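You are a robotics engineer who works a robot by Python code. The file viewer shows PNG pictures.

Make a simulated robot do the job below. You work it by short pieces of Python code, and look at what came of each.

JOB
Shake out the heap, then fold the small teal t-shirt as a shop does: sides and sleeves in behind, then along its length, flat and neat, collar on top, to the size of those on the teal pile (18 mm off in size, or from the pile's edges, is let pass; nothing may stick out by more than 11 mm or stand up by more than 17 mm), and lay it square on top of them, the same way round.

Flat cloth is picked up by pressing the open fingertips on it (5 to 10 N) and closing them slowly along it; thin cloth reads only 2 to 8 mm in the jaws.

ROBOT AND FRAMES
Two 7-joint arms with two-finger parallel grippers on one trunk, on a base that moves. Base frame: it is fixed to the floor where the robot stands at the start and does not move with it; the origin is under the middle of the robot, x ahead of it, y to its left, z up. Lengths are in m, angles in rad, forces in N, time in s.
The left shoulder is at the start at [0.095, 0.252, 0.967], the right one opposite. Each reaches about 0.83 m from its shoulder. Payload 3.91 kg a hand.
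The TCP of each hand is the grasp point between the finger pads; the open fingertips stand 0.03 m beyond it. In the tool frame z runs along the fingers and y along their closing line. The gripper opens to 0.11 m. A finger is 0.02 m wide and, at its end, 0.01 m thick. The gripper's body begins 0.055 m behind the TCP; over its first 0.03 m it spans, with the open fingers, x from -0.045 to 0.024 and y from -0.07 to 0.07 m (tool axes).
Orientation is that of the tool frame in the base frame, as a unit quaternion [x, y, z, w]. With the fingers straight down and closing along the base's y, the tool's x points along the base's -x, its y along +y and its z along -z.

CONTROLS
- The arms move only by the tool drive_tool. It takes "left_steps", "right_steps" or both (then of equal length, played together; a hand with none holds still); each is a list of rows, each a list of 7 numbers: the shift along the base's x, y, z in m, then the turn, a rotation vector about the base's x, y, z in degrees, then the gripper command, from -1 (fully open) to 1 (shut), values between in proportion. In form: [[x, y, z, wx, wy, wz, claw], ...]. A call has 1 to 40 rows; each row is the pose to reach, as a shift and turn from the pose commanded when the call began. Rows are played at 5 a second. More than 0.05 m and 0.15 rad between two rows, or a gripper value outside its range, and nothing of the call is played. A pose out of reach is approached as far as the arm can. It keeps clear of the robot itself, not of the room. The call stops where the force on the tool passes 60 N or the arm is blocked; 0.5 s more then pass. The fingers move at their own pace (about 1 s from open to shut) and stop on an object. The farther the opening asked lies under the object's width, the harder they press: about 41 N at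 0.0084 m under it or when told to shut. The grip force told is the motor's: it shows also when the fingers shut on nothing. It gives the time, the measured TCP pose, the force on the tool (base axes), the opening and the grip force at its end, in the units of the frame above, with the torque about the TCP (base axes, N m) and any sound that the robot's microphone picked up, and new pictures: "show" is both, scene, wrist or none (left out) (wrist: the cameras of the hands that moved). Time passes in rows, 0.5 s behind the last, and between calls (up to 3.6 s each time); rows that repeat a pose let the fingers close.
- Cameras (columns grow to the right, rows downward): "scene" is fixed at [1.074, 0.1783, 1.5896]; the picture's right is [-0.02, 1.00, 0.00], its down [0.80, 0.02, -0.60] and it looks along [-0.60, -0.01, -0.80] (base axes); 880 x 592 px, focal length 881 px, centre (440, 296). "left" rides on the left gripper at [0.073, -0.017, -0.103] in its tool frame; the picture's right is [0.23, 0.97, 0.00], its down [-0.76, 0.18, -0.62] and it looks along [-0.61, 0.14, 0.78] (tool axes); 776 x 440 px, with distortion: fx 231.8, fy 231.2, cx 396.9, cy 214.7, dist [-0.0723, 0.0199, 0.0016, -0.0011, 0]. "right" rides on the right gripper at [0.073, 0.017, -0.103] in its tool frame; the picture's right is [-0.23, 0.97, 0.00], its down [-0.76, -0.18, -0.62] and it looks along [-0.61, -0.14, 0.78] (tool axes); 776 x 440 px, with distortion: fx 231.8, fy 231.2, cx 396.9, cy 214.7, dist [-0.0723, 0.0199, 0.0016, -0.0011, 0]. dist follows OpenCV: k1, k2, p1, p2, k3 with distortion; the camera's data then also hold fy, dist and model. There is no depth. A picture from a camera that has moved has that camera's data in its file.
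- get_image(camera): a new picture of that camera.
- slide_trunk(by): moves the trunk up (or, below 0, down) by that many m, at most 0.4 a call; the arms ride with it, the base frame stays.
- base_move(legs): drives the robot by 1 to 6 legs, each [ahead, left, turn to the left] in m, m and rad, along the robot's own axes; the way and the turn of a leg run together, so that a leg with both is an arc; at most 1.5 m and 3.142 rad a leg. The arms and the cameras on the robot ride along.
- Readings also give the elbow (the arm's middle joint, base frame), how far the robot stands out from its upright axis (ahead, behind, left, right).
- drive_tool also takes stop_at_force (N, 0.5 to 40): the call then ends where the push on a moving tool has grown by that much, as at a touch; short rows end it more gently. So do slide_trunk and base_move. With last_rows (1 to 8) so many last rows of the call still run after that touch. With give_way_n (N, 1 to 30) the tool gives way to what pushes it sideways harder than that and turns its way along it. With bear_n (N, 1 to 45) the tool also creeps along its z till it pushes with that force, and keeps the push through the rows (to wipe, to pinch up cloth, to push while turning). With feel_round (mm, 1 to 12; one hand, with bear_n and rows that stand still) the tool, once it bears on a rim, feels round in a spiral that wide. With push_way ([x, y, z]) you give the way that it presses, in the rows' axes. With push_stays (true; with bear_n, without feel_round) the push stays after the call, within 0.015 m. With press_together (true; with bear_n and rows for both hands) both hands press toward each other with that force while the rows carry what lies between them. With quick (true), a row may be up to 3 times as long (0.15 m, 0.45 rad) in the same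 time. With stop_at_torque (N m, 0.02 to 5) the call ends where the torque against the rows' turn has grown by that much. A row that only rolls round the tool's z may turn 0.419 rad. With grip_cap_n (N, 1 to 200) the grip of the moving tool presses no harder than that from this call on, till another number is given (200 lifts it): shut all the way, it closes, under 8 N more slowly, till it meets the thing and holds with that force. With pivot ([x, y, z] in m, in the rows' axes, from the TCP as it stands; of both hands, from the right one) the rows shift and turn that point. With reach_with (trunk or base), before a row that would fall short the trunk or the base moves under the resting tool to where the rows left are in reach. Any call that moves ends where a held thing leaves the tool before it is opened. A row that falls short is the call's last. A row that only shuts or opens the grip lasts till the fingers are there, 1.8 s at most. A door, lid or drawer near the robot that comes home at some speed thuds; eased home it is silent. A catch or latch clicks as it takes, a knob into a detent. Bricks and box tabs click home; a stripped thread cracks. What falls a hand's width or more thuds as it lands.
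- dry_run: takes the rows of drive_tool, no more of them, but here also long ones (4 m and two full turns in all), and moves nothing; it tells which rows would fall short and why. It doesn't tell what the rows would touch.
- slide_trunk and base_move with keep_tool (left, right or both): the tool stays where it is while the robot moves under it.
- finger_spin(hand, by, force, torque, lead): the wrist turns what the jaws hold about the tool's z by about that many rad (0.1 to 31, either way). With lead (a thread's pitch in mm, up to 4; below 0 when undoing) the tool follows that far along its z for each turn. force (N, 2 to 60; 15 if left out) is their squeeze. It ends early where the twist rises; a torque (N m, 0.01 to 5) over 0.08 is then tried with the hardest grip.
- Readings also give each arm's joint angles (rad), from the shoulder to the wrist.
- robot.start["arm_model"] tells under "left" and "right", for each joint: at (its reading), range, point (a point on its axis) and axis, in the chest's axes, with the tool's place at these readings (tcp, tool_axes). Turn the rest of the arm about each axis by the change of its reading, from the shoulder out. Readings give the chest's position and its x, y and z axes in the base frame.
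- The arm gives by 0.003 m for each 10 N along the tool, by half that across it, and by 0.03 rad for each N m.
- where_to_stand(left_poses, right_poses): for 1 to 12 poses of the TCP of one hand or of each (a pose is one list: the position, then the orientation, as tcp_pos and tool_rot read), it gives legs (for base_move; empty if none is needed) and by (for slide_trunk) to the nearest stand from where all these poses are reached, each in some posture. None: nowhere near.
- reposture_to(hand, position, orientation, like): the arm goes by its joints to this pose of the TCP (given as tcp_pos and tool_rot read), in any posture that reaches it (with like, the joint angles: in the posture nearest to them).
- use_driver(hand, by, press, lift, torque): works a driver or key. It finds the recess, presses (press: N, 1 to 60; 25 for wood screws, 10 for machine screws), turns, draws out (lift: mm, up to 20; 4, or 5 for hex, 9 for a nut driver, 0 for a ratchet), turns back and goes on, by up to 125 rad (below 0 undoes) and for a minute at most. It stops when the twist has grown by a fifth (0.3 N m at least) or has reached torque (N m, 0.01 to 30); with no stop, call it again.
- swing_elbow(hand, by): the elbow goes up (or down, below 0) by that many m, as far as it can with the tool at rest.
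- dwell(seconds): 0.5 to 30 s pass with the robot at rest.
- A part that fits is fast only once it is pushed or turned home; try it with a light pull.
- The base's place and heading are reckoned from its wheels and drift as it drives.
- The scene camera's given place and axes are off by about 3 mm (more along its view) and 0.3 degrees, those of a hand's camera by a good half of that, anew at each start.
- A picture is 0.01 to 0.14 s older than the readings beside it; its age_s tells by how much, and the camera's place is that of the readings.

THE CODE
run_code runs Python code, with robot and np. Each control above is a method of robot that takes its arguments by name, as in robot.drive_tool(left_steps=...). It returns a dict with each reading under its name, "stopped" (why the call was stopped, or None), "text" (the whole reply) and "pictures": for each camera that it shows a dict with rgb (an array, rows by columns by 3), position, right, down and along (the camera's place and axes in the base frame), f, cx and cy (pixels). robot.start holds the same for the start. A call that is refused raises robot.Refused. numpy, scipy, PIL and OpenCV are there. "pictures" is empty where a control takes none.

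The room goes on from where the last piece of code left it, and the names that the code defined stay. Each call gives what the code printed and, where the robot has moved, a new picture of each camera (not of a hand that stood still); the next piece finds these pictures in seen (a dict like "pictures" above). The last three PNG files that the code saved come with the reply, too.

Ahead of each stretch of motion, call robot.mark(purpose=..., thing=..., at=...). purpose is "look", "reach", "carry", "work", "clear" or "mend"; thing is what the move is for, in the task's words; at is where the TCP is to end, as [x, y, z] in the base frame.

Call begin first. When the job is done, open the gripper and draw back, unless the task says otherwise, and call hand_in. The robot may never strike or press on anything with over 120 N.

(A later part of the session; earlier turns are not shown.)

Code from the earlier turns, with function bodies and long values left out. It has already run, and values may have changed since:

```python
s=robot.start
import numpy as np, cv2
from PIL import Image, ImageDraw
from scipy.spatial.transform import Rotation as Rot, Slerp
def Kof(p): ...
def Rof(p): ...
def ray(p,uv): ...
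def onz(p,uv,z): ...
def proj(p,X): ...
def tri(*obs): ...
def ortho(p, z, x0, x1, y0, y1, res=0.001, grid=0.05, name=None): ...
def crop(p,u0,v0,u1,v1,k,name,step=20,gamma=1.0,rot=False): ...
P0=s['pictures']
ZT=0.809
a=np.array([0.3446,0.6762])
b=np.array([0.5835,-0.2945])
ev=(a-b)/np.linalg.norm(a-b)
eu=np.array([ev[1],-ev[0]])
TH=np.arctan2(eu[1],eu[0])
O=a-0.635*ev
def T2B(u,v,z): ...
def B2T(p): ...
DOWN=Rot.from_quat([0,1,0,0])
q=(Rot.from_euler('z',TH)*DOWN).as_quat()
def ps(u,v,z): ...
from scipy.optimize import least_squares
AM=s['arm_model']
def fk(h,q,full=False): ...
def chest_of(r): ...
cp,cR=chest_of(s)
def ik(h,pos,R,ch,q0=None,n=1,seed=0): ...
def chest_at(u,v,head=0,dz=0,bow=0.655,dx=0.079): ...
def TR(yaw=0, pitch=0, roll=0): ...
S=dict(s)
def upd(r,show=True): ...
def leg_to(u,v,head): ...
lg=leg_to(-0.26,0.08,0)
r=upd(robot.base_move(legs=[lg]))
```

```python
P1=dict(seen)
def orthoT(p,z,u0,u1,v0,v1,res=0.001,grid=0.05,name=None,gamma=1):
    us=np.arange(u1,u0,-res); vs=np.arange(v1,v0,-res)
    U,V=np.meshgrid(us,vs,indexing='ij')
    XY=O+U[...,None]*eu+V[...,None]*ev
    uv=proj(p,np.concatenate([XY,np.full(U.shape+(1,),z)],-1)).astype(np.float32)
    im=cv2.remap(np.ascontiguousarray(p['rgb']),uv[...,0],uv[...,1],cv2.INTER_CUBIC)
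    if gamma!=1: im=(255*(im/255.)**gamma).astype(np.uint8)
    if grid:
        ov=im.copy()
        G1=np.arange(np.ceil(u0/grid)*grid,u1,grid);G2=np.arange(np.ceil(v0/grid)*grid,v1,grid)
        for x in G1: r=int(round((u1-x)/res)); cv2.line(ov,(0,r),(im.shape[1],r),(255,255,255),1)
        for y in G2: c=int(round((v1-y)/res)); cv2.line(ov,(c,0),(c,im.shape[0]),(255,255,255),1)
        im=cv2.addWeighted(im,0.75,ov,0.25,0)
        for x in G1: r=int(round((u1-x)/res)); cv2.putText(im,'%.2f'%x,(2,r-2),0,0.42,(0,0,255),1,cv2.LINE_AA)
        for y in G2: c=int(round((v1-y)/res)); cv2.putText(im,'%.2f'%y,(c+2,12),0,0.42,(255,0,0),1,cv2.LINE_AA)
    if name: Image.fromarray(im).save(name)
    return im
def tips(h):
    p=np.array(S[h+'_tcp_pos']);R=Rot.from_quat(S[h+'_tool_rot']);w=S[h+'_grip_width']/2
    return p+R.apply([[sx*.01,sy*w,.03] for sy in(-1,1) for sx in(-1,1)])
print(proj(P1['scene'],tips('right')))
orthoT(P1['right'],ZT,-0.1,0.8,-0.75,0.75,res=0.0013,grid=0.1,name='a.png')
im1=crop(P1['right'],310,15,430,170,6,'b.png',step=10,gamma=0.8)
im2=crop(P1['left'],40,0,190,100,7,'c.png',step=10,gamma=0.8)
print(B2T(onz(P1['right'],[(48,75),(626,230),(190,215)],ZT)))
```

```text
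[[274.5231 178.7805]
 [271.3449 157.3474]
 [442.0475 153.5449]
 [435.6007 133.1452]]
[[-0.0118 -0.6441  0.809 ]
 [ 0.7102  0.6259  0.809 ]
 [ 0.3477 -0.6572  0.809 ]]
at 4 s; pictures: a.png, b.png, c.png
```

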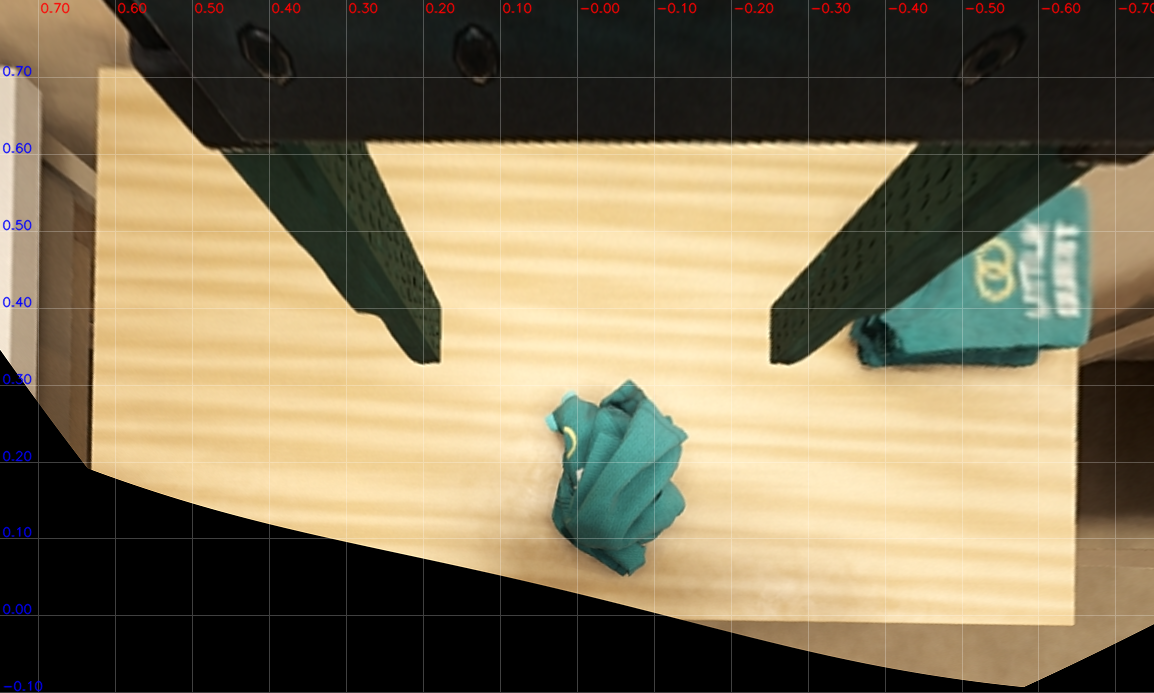

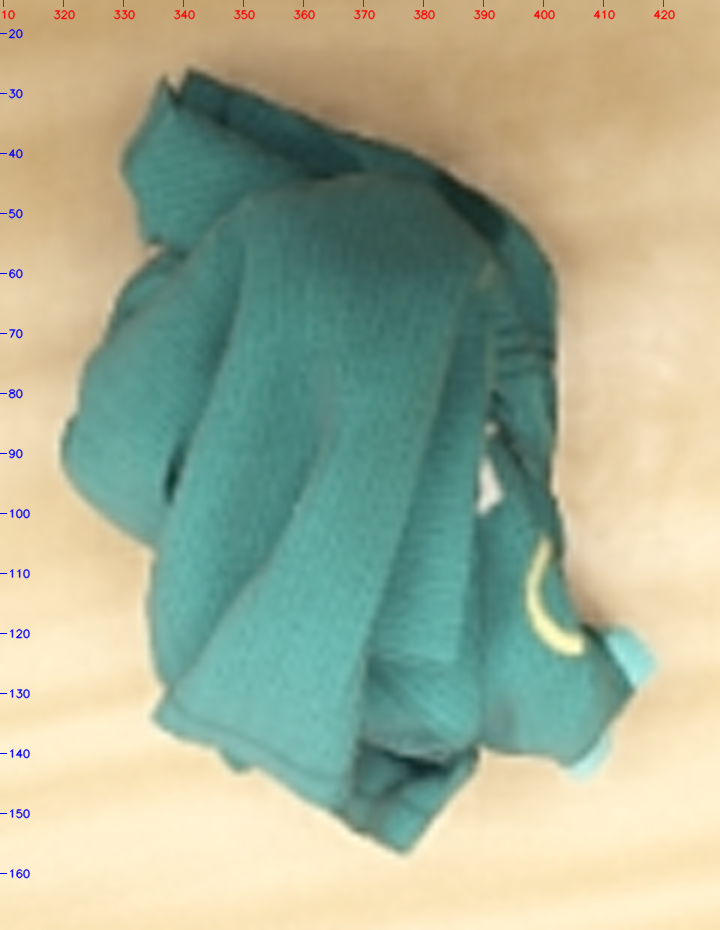

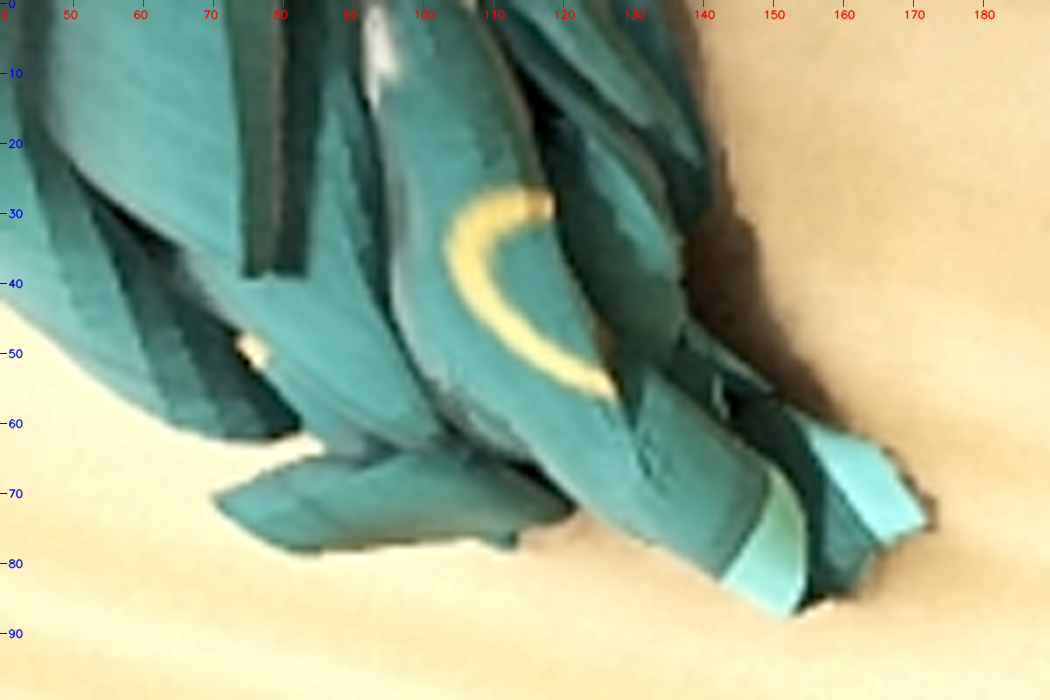

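```python
def t3(nm,P,**k):
    X,e=tri(*[(P[c],uv) for c,uv in k.items()]); print(nm,B2T(X),e); return X
t3('collar tip',P1,scene=(400,547),left=(152.5,87.5),right=(406,144))
t3('collar base',P1,scene=(391.5,533),left=(142.5,82),right=(403.5,142))
t3('collar fold',P1,scene=(413,500),left=(149,66),right=(414.5,129))
t3('collar low',P1,scene=(432,511),left=(172,74),right=(418,125))
t3('ring end',P1,scene=(398,467),left=(126,54),right=(406,122))
t3('sleeve a',P1,scene=(322,523),left=(70,70.5))
t3('sleeve b',P1,scene=(303,561),left=(84,78.5),right=(377,156.5))
t3('sleeve c',P1,scene=(357,502),left=(101,64))
t3('sleeve d',P1,scene=(358,531),left=(121,73),right=(389,141))
t3('sleeve e',P1,scene=(315,572),left=(113,77.5))
t3('hemL',P1,scene=(237,494),right=(335,134))
t3('hemR',P1,scene=(307,528),right=(367,150))
t3('hemR',P1,scene=(307,528),left=(47,20))
t3('sl2',P1,scene=(351,460),left=(75,39),right=(386,124))
crop(P1['scene'],220,40,520,200,3,'a.png')
```

```text
collar tip [0.2899 0.0074 0.8169] [0.0019, 0.0035, 0.0019]
collar base [0.2798 0.0028 0.8277] [0.0023, 0.0035, 0.0014]
collar fold [0.2525 0.0292 0.8303] [0.0024, 0.0018, 0.0029]
collar low [0.2585 0.043  0.805 ] [0.003, 0.0052, 0.0036]
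ring end [0.2309 0.019  0.8532] [0.0031, 0.0044, 0.0018]
sleeve a [ 0.2758 -0.0554  0.874 ] [0.001, 0.001]
sleeve b [ 0.2928 -0.0699  0.846 ] [0.008, 0.0028, 0.01]
sleeve c [ 0.2572 -0.0224  0.8578] [0.0023, 0.0023]
sleeve d [ 0.2713 -0.027   0.8284] [0.0017, 0.0041, 0.0026]
sleeve e [ 0.2926 -0.0698  0.8063] [0.0031, 0.0031]
hemL [ 0.2205 -0.1283  0.8502] [0.0005, 0.0005]
hemR [ 0.2677 -0.0723  0.855 ] [0.0022, 0.0022]
hemR [ 0.2372 -0.0811  0.8217] [0.0173, 0.0173]
sl2 [ 0.2228 -0.0206  0.8723] [0.0025, 0.0049, 0.0036]
at 4 s; pictures: a.png
```

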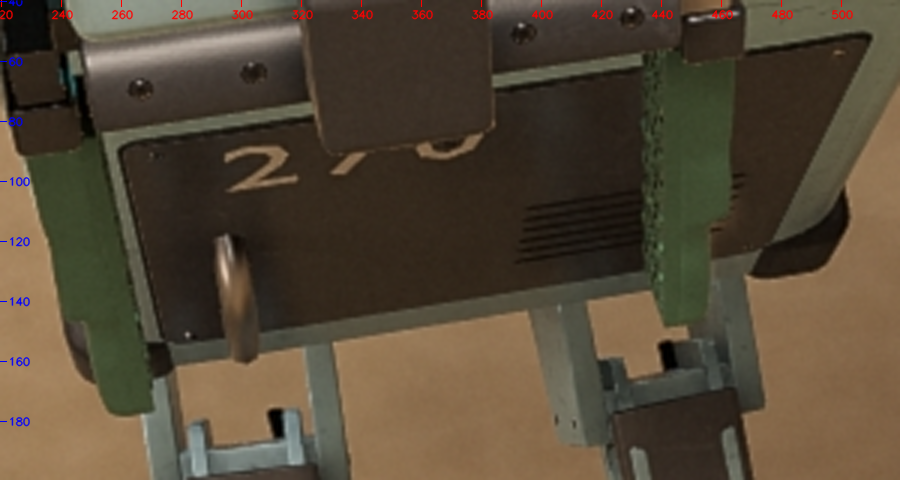

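```python
from scipy.interpolate import PchipInterpolator
CMD={}
def sync(h,w=None):
    CMD[h]=[np.array(S[h+'_tcp_pos']),Rot.from_quat(S[h+'_tool_rot']),CMD[h][2] if (w is None and h in CMD) else (0.11 if w is None else w)]
for h in('left','right'): sync(h)
def tipT(h,meas=False):
    p,R=(np.array(S[h+'_tcp_pos']),Rot.from_quat(S[h+'_tool_rot'])) if meas else CMD[h][:2]
    return B2T(p+R.apply([0,0,0.03]))
def tcp_of(tip,R): return T2B(*tip)-R.apply([0,0,0.03])
def path(h,keys,n,ease=True,start=None):
    # keys: (frac, tip(u,v,z), Rot, opening); None keeps the one before
    st=start or (tipT(h),CMD[h][1],CMD[h][2])
    T=[0];Pp=[np.array(st[0])];Rs=[st[1]];W=[st[2]]
    for t,p,R,w in keys:
        T.append(t);Pp.append(Pp[-1] if p is None else np.array(p,float));Rs.append(Rs[-1] if R is None else R);W.append(W[-1] if w is None else w)
    x=np.arange(1,n+1)/n
    if ease: x=0.45*x+0.55*(0.5-0.5*np.cos(np.pi*x))
    x=np.clip(x,0,1)
    pp=PchipInterpolator(T,np.array(Pp))(x); rr=Slerp(T,Rot.concatenate(Rs))(x); ww=np.interp(x,T,W)
    return [(pp[i],rr[i],ww[i]) for i in range(n)]
def rows_of(h,poses):
    p0,R0,_=CMD[h]
    return [[*map(float,tcp_of(p,R)-p0),*map(float,(R*R0.inv()).as_rotvec(degrees=True)),float(np.clip(1-2*w/0.11,-1,1))] for p,R,w in poses]
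def steps(h,poses):
    P=[CMD[h][0]]+[tcp_of(p,R) for p,R,w in poses]; Rs=[CMD[h][1]]+[R for p,R,w in poses]
    return max(np.linalg.norm(P[i+1]-P[i]) for i in range(len(poses))),max((Rs[i+1]*Rs[i].inv()).magnitude() for i in range(len(poses)))
def dry(L=None,R=None,**k):
    a={}
    if L: a['left_steps']=rows_of('left',L); print('L step',np.round(steps('left',L),3))
    if R: a['right_steps']=rows_of('right',R); print('R step',np.round(steps('right',R),3))
    r=robot.dry_run(**a,**k); print(r['text']); return r
def go(L=None,R=None,quiet=False,**k):
    a={}
    if L: a['left_steps']=rows_of('left',L)
    if R: a['right_steps']=rows_of('right',R)
    r=upd(robot.drive_tool(**a,**k),show=False)
    for h,ps_ in(('left',L),('right',R)):
        if ps_:
            p,Q,w=ps_[-1]; CMD[h]=[tcp_of(p,Q),Q,w]
            e=np.linalg.norm(CMD[h][0]-S[h+'_tcp_pos']); ea=(Q*Rot.from_quat(S[h+'_tool_rot']).inv()).magnitude()
            if r.get('stopped') or e>0.006 or ea>0.04 or 'bear_n' in k: sync(h)
            if not quiet: print(h,'tip',tipT(h,True),'err %.4f %.3f'%(e,ea),'F',S[h+'_force'],'w',S[h+'_grip_width'],'gf',S[h+'_gripper_force'],'q',np.round(S[h+'_joint angles'],2),'elb',B2T(S[h+'_elbow']).round(2))
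    extra=[l for l in r['text'].split('\n') if not l.startswith(('left_','right_','trunk','robot x','stands','chest'))]
    print('stopped:',r.get('stopped'),extra)
    return r
def mark(purpose,thing,tip,R=None):
    at=tcp_of(tip,R) if R is not None else T2B(tip[0],tip[1],tip[2]+0.03)
    robot.mark(purpose=purpose,thing=thing,at=[round(float(x),4) for x in at])
for yaw in(90,-90):
    Rg=TR(yaw,-15)
    print(yaw); dry(R=path('right',[(0.7,(0.285,-0.008,0.92),Rg,0.055),(1,(0.275,-0.008,0.82),Rg,0.055)],24))
```

```text
90
R step [0.022 0.124]
right hand would fall short: row 12, 13, 14, 15, 16, 17, 18, 19, 20, 21, 22, 23, 24 (row 12: joint 6, 7 at its end (1 is at the shoulder); short by 0.021 m and 0.122 rad; another posture of the arm reaches the last pose; with reach_with the robot looks for a place from which the rows are in reach)
-90
R step [0.022 0.124]
every row is in reach
at 4 s; pictures: scene
```

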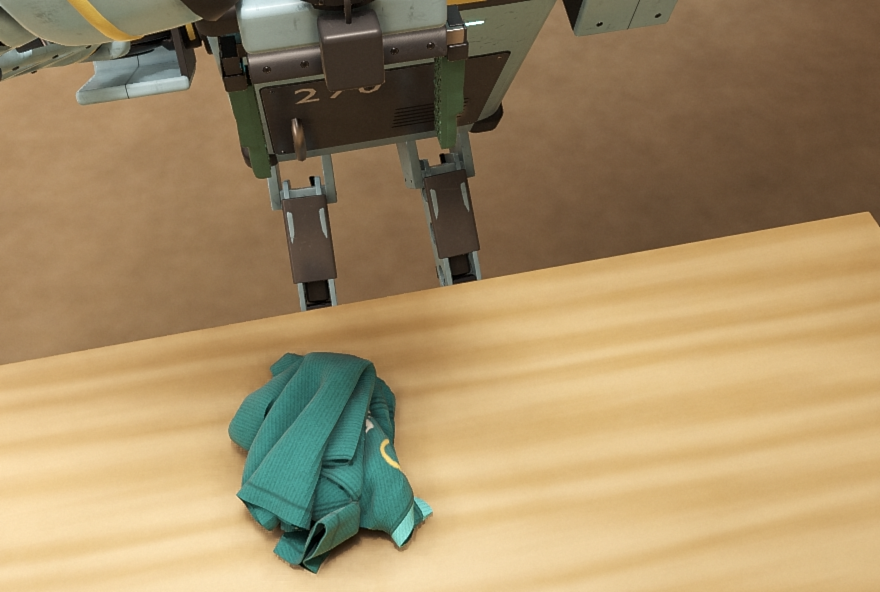

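```python
Rg=TR(-90,-12)
mark('reach','the heap: shoulder of the teal t-shirt',(0.275,-0.008,0.82),Rg)
r=go(R=path('right',[(1,(0.287,-0.008,0.90),Rg,0.055)],16))
```

```text
right tip [ 0.2879 -0.0082  0.9   ] err 0.0010 0.004 F [-0.4, 0.0, 0.5] w 0.0551 gf 0.0 q [ 2.32  0.31 -1.86  1.32 -1.14  1.54 -0.63] elb [ 0.13 -0.24  1.15]
stopped: None ['time: 8.0', "right joints allow a turn about the tool's z of: [3.84, -2.443]"]
at 8 s; pictures: scene, right
```

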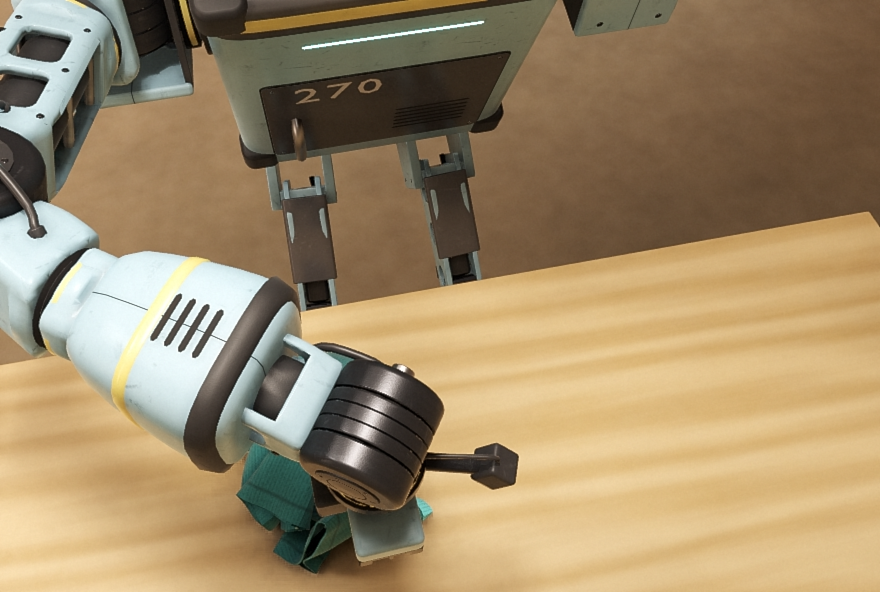

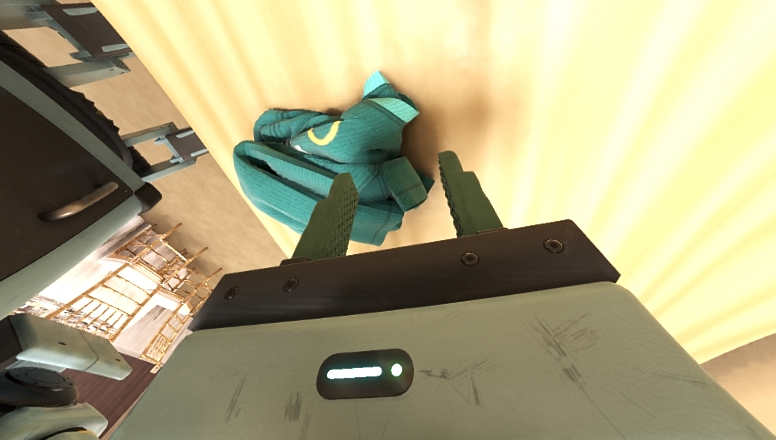

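```python
P2=dict(seen)
def draw(p,ptsT,col=(255,0,0),rad=2):
    im=(p['rgb']).copy()
    for q in ptsT:
        u=proj(p,T2B(*q)); cv2.circle(im,(int(round(u[0])),int(round(u[1]))),rad,col,-1)
    d=dict(p); d['rgb']=im; return d
def corners(tip,R,w):
    return [B2T(T2B(*tip)+R.apply([sx*.01,sy*w/2,0])) for sx in(-1,1) for sy in(-1,1)]
crop(draw(P2['right'],corners((0.275,-0.008,0.82),Rg,0.055),rad=1),280,55,480,255,5,'a.png',gamma=0.85)
```

```text
at 8 s; pictures: a.png
```

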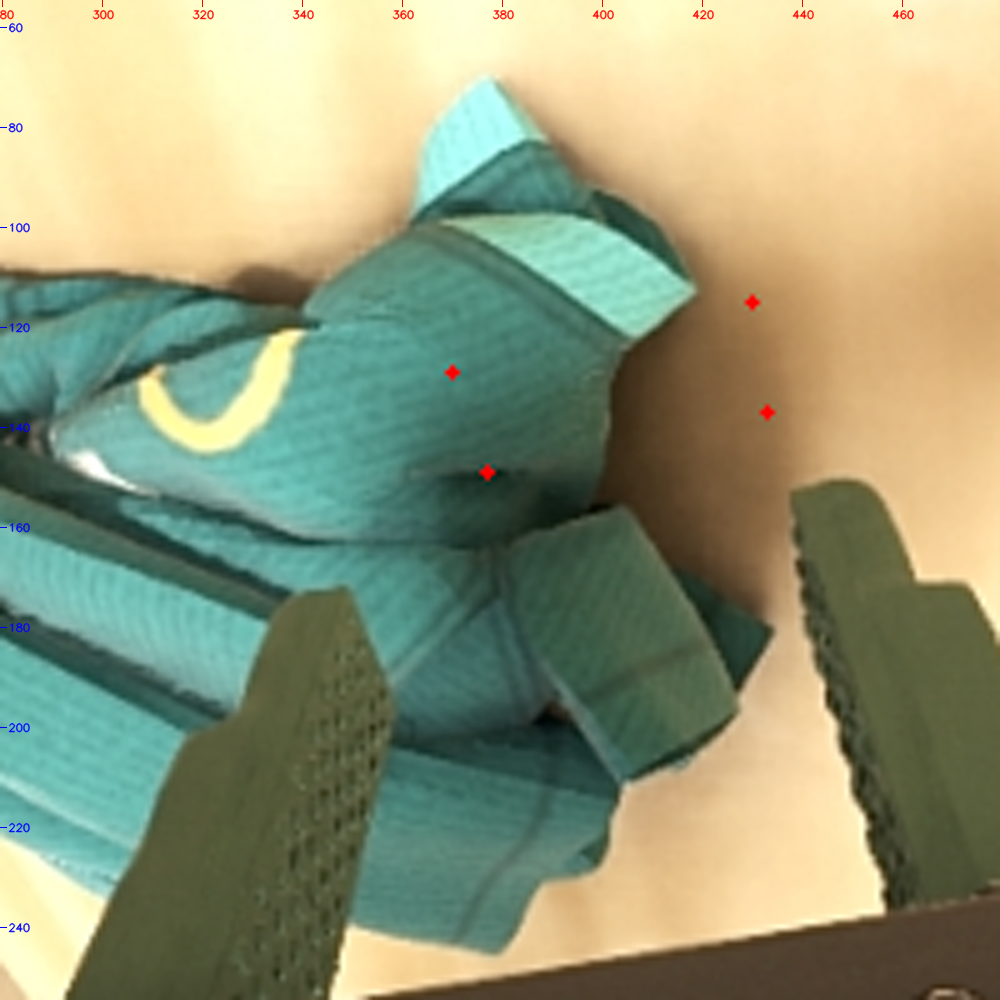

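```python
r=go(R=path('right',[(1,(0.271,-0.008,0.835),Rg,0.055)],5))
r=go(R=path('right',[(1,(0.269,-0.008,0.803),Rg,0.055)],8,ease=False),stop_at_force=5,show='wrist')
print(corners(tipT('right',True),Rg,0.055))
```

```text
right tip [ 0.2712 -0.0076  0.8343] err 0.0009 0.005 F [-0.2, -0.3, 0.8] w 0.0551 gf 0.1 q [ 2.22  0.34 -1.9   1.4  -1.22  1.43 -0.58] elb [ 0.14 -0.25  1.12]
stopped: None ['time: 9.4', "right joints allow a turn about the tool's z of: [3.84, -2.443]"]
right tip [ 0.2702 -0.0079  0.8123] err 0.0093 0.005 F [-0.2, -0.1, 2.1] w 0.0551 gf 0.2 q [ 2.2   0.32 -1.94  1.39 -1.22  1.38 -0.59] elb [ 0.14 -0.24  1.12]
stopped: stopped in row 8 (right hand): the force on the tool changed by as much as was asked; the commanded pose now lies on the row's line, as far along as the tool got ['time: 11.6', "right joints allow a turn about the tool's z of: [3.84, -2.443]", "stopped in row 8 (right hand): the force on the tool changed by as much as was asked; the commanded pose now lies on the row's line, as far along as the tool got"]
[array([ 0.2433, -0.0179,  0.818 ]), array([ 0.2971, -0.0179,  0.8066]), array([0.2433, 0.0021, 0.818 ]), array([0.2971, 0.0021, 0.8066])]
at 12 s; pictures: scene, right
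```

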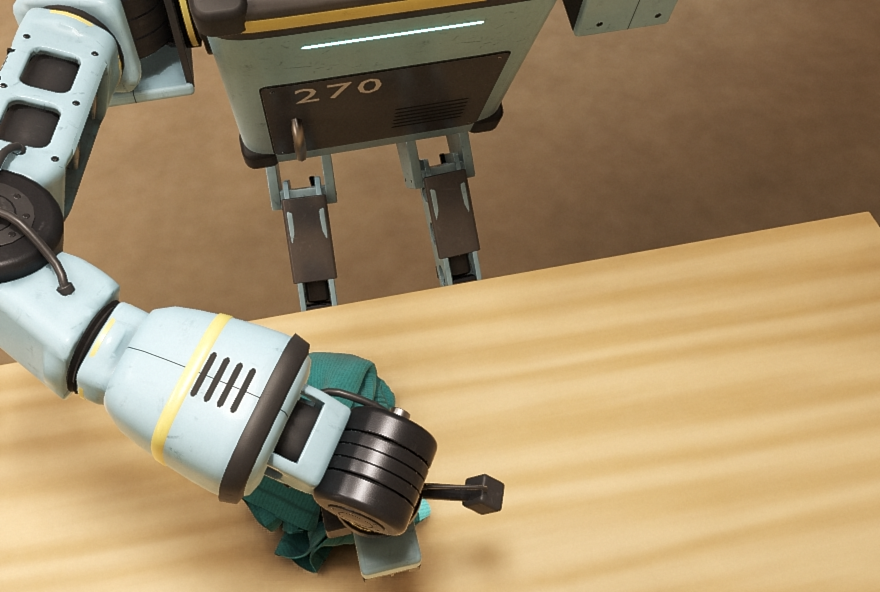

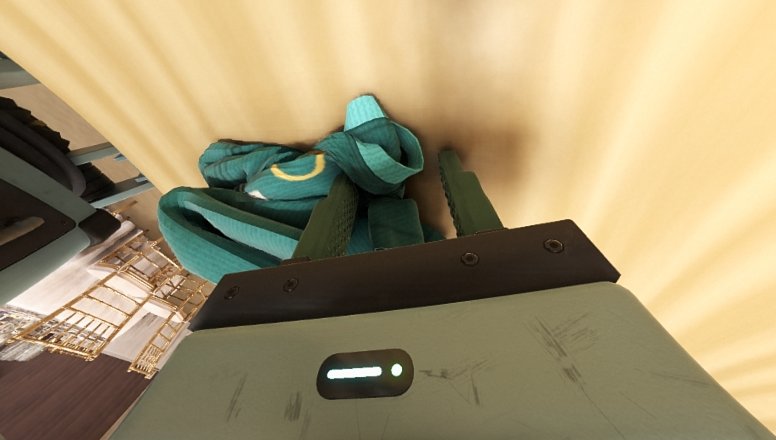

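```python
mark('work','the heap: pinch the shoulder',tipT('right'),Rg)
r=go(R=path('right',[(0.8,None,None,0.0),(1,None,None,0.0)],9,ease=False),show='wrist')
crop(r['pictures']['right'],280,55,480,255,4,'a.png',gamma=0.85)
```

```text
right tip [ 0.2699 -0.0083  0.8132] err 0.0012 0.006 F [-1.5, -0.6, 3.2] w 0.0061 gf 31.9 q [ 2.21  0.33 -1.93  1.4  -1.23  1.38 -0.59] elb [ 0.14 -0.25  1.12]
stopped: None ['time: 14.2', "right joints allow a turn about the tool's z of: [3.84, -2.443]"]
at 14 s; pictures: scene, right, a.png
```

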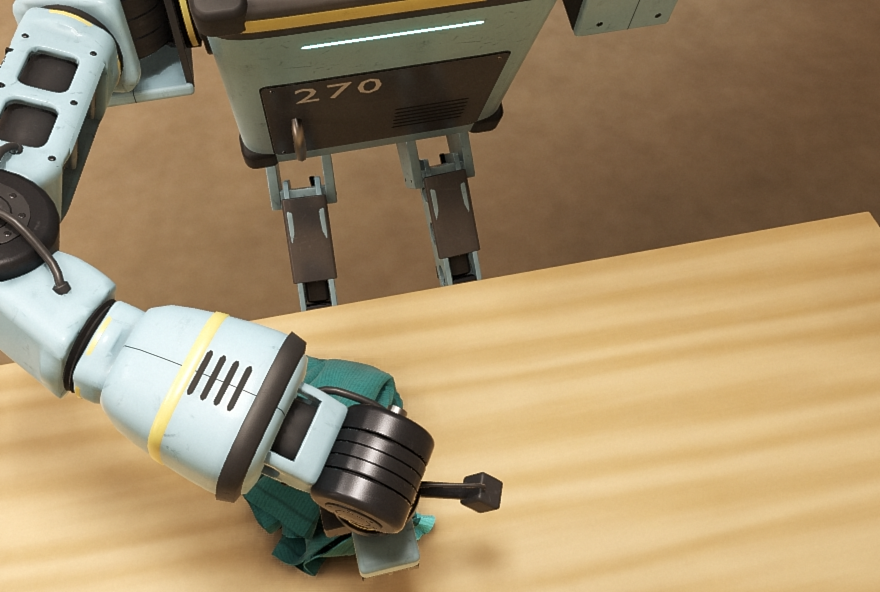

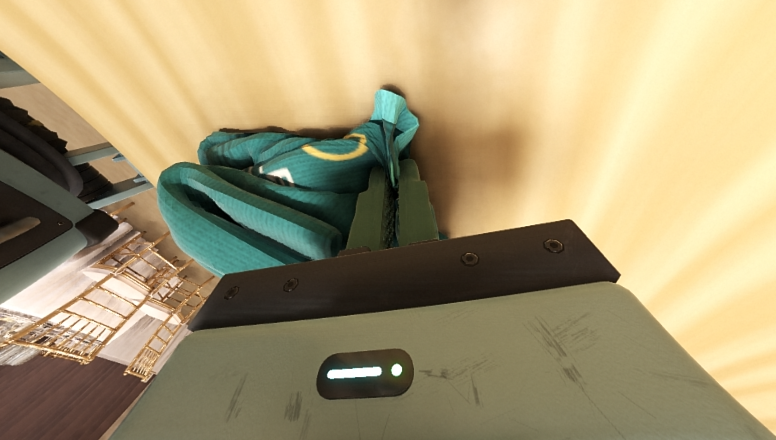

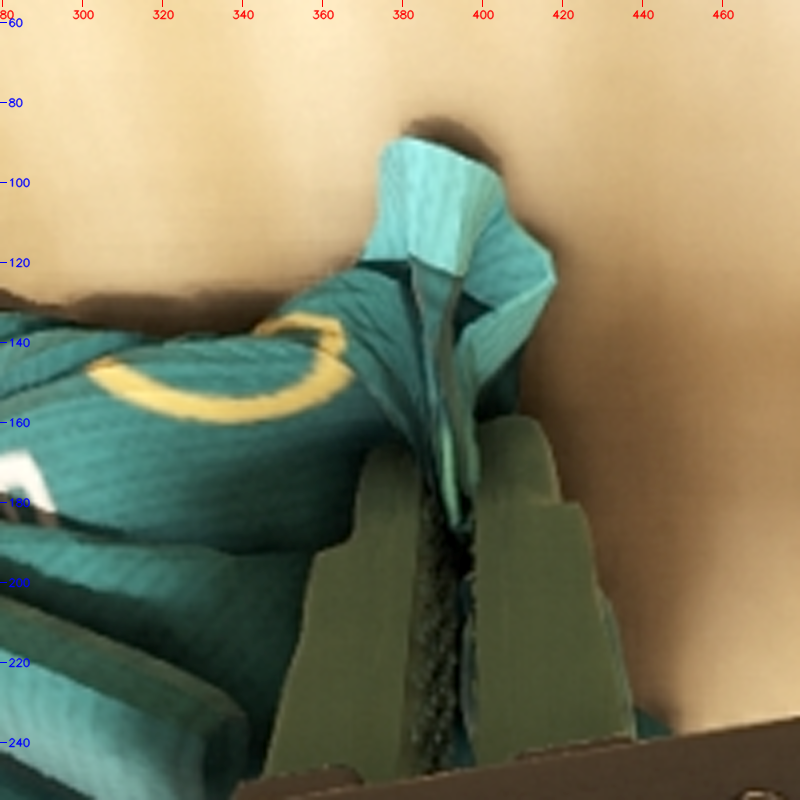

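```python
Rh=TR(-90,40)
pr=path('right',[(0.25,(0.27,-0.005,0.95),TR(-90,0),None),(1,(0.27,0.0,1.35),Rh,None)],22)
d=dry(R=pr)
if 'every row' in d['text']:
    mark('work','shake out the heap',(0.27,0.0,1.35),Rh)
    r=go(R=pr)
    Image.fromarray(robot.get_image(camera='left')['pictures']['left']['rgb']).save('l.png')
```

```text
R step [0.032 0.055]
every row is in reach
right tip [ 0.2697 -0.0001  1.3494] err 0.0008 0.006 F [1.2, -0.2, -0.8] w 0.0057 gf 29.1 q [ 2.96  0.3  -1.44  1.26 -1.48  1.78 -0.59] elb [ 0.03 -0.23  1.34]
stopped: None ['time: 19.1', "right joints allow a turn about the tool's z of: [3.491, -2.269]"]
at 19 s; pictures: scene, right, l.png
```

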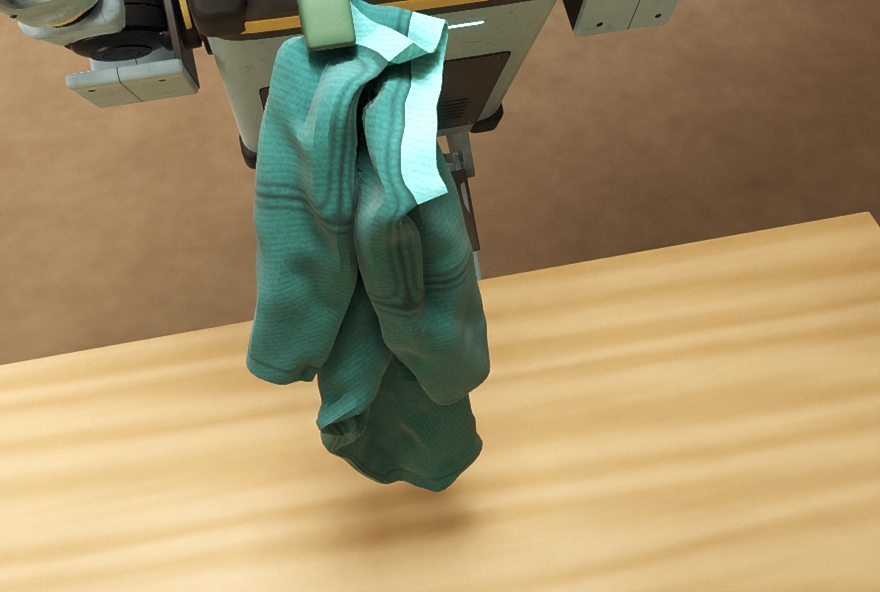

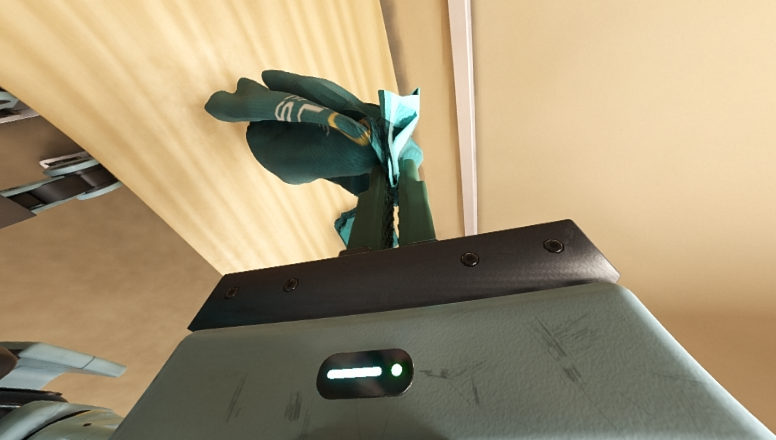

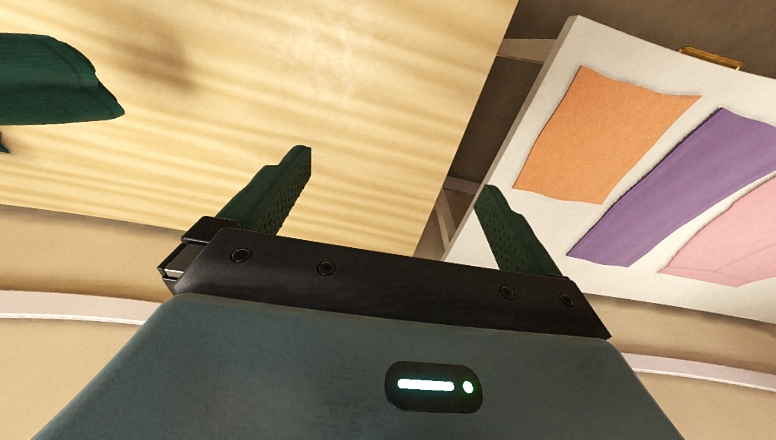

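```python
P3=dict(seen)
RZ=lambda a: Rot.from_euler('z',a,degrees=True)
Rh2=RZ(70)*Rh
Rl=TR(-90,0,-80)
print(Rl.as_matrix().round(2))
pr=path('right',[(1,(0.26,0.0,1.35),Rh2,None)],20)
pl=path('left',[(1,(0.26,0.19,1.18),Rl,0.07)],20)
d=dry(L=pl,R=pr)
```

```text
[[-0.04  0.97  0.24]
 [ 0.17  0.24 -0.96]
 [-0.98 -0.   -0.17]]
L step [0.017 0.131]
R step [0.001 0.08 ]
every row is in reach
at 21 s; pictures: scene
```

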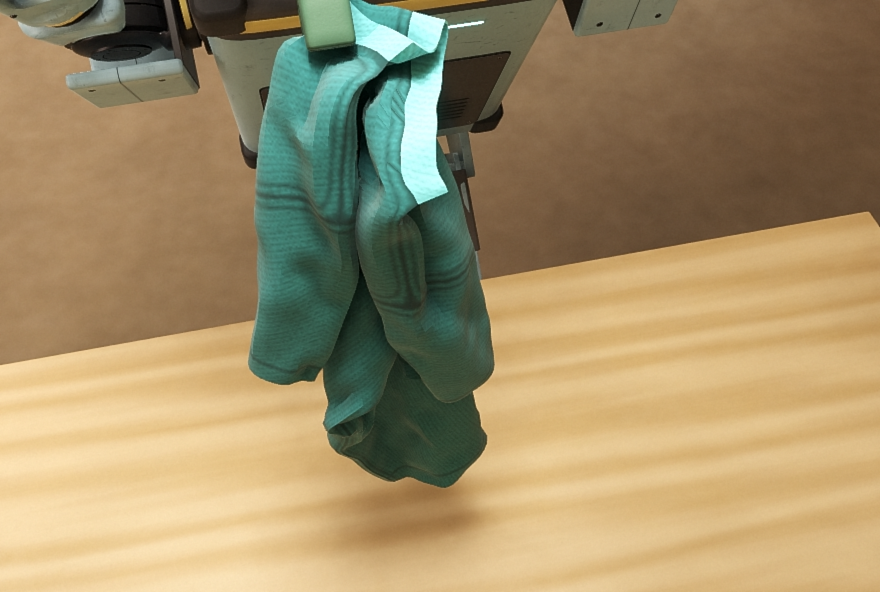

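```python
mark('reach','the other shoulder of the teal t-shirt',(0.26,0.19,1.18),Rl)
r=go(L=pl,R=pr)
```

```text
left tip [0.2605 0.1898 1.1798] err 0.0006 0.005 F [1.0, 0.0, -0.2] w 0.0711 gf 0.0 q [-0.84  2.2   1.68  1.69  2.86 -0.9  -1.1 ] elb [0.03 0.59 1.14]
right tip [0.2597 0.0004 1.3496] err 0.0006 0.007 F [0.0, -0.9, -1.4] w 0.0053 gf 28.6 q [ 2.68  0.4  -1.06  1.06 -1.14  1.76 -1.76] elb [ 0.07 -0.27  1.28]
stopped: None ['time: 25.9', "left joints allow a turn about the tool's z of: [2.094, -4.014]", "right joints allow a turn about the tool's z of: [4.887, -1.222]"]
at 26 s; pictures: scene, right, left
```

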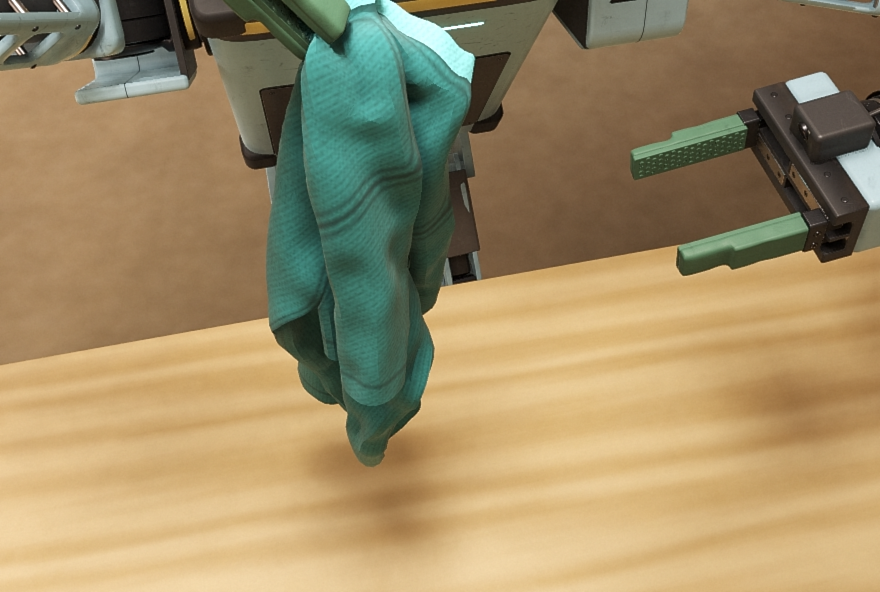

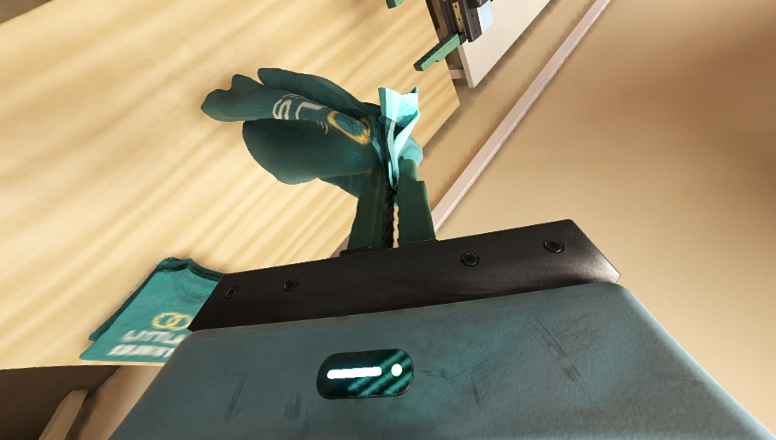

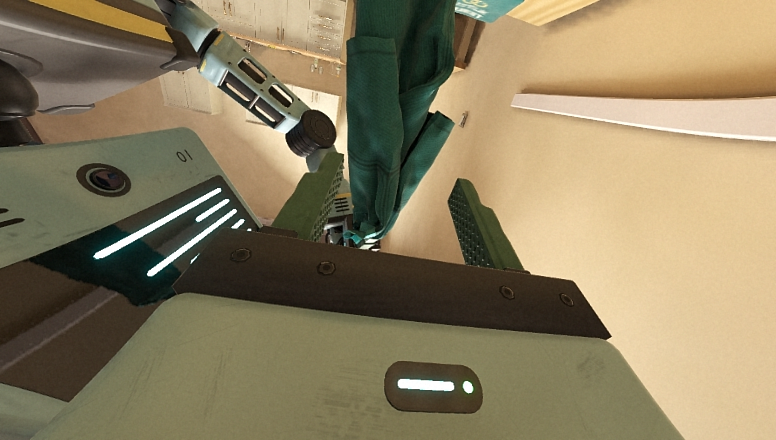

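```python
def snap(*cams): return {c:robot.get_image(camera=c)['pictures'][c] for c in (cams or('scene','left','right'))}
P4=snap()
crop(P4['left'],310,10,480,260,4,'a.png',step=10,gamma=0.55)
crop(P4['scene'],250,0,500,340,3,'b.png',step=20,gamma=0.8)
crop(P3['scene'],330,0,520,420,2.6,'c.png',step=20,gamma=0.8)
```

```text
at 27 s; pictures: a.png, b.png, c.png
```

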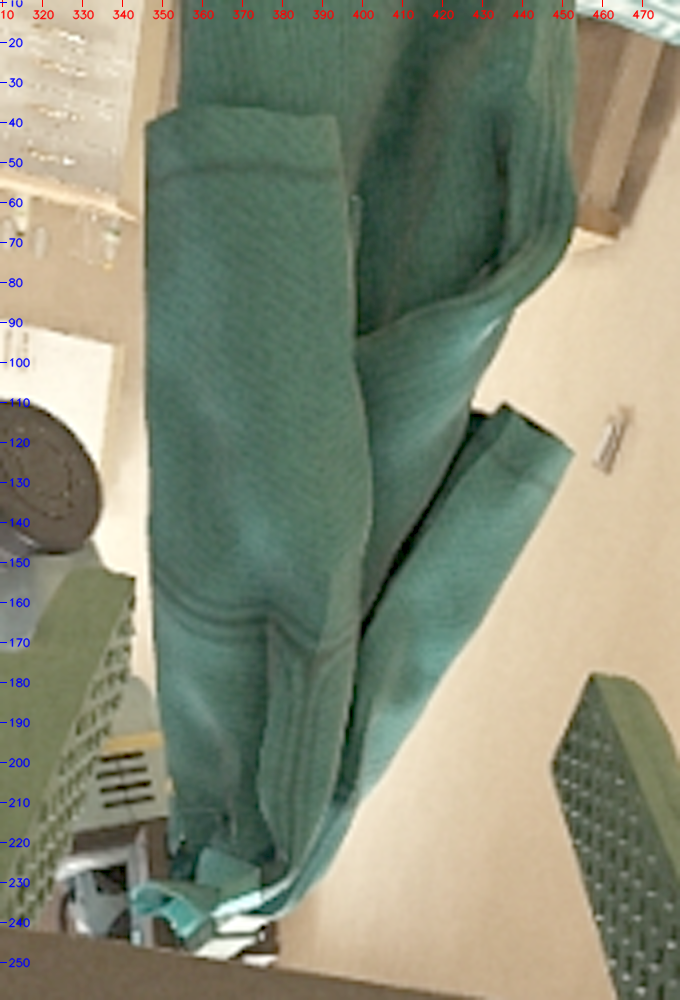

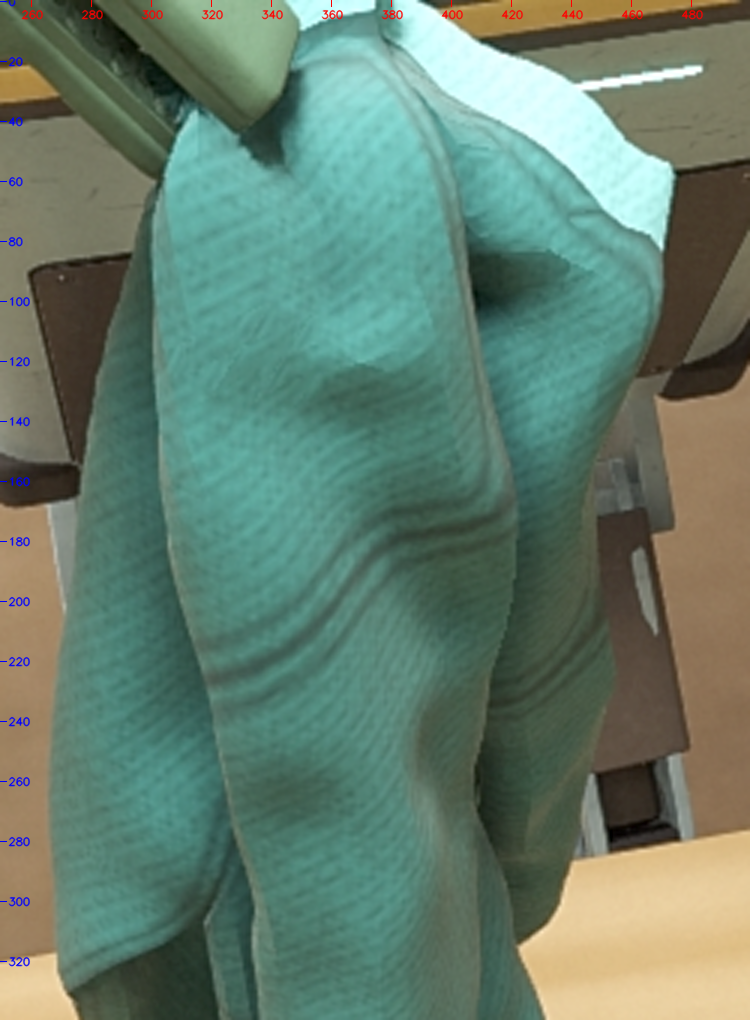

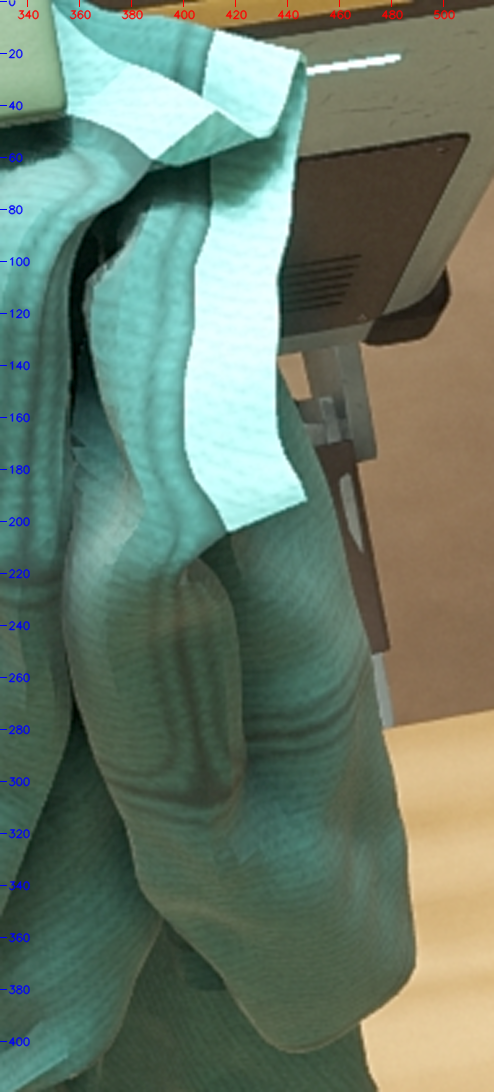

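```python
t3('shoulder L',P4,scene=(448,206),left=(386,172))
t3('neck L',P4,scene=(469,95),left=(381,222))
t3('sleeve end',P4,scene=(424,313),left=(391,38))
t3('armhole back',P4,scene=(413,235),left=(399,166))
t3('shoulder R',P4,scene=(420,166),left=(396,211))
t3('sleeveR end',P4,scene=(385,403),left=(452,123))
P5=snap(); print(np.abs(P5['scene']['rgb'].astype(int)-P4['scene']['rgb']).mean())
orthoT(P4['right'],0.805,0.2,0.7,-0.75,-0.25,res=0.0006,name='a.png')
```

```text
shoulder L [0.2598 0.0551 1.224 ] [0.0017, 0.0017]
neck L [0.2645 0.062  1.2986] [0.0077, 0.0077]
sleeve end [0.2334 0.0459 1.0855] [0.004, 0.004]
armhole back [0.2754 0.032  1.2205] [0.0031, 0.0031]
shoulder R [0.2877 0.0342 1.2862] [0.0019, 0.0019]
sleeveR end [0.336  0.0024 1.1524] [0.0021, 0.0021]
1.149716548935299
at 27 s; pictures: a.png
```

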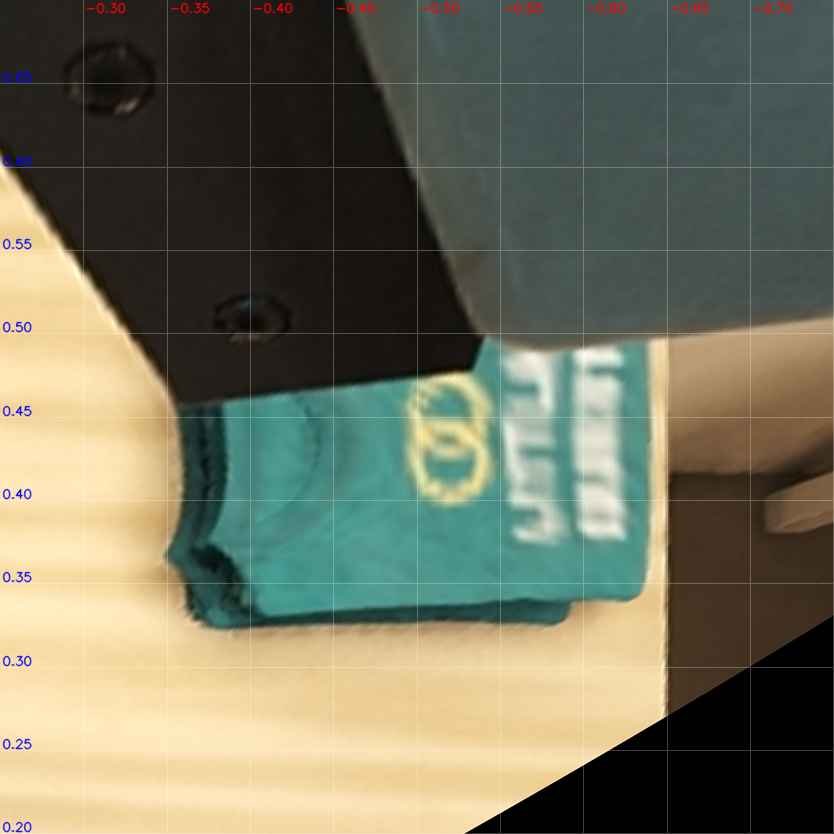

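```python
g=(0.257,0.031,1.229)
pl=path('left',[(0.55,(0.257,0.10,1.236),None,0.052),(1,g,None,0.052)],10)
d=dry(L=pl)
mark('reach','the other shoulder of the teal t-shirt',g,Rl)
r=go(L=pl,show='both')
crop(r['pictures']['left'],300,60,500,260,4,'a.png',step=10,gamma=0.55)
```

```text
L step [0.023 0.   ]
every row is in reach
left tip [0.2569 0.0327 1.2285] err 0.0018 0.007 F [0.6, 0.1, 0.0] w 0.0509 gf 0.0 q [-0.67  2.56  1.58  1.62  2.86 -0.62 -0.95] elb [0.09 0.5  1.2 ]
stopped: None ['time: 29.3', "left joints allow a turn about the tool's z of: [2.094, -3.84]"]
at 29 s; pictures: scene, left, a.png
```

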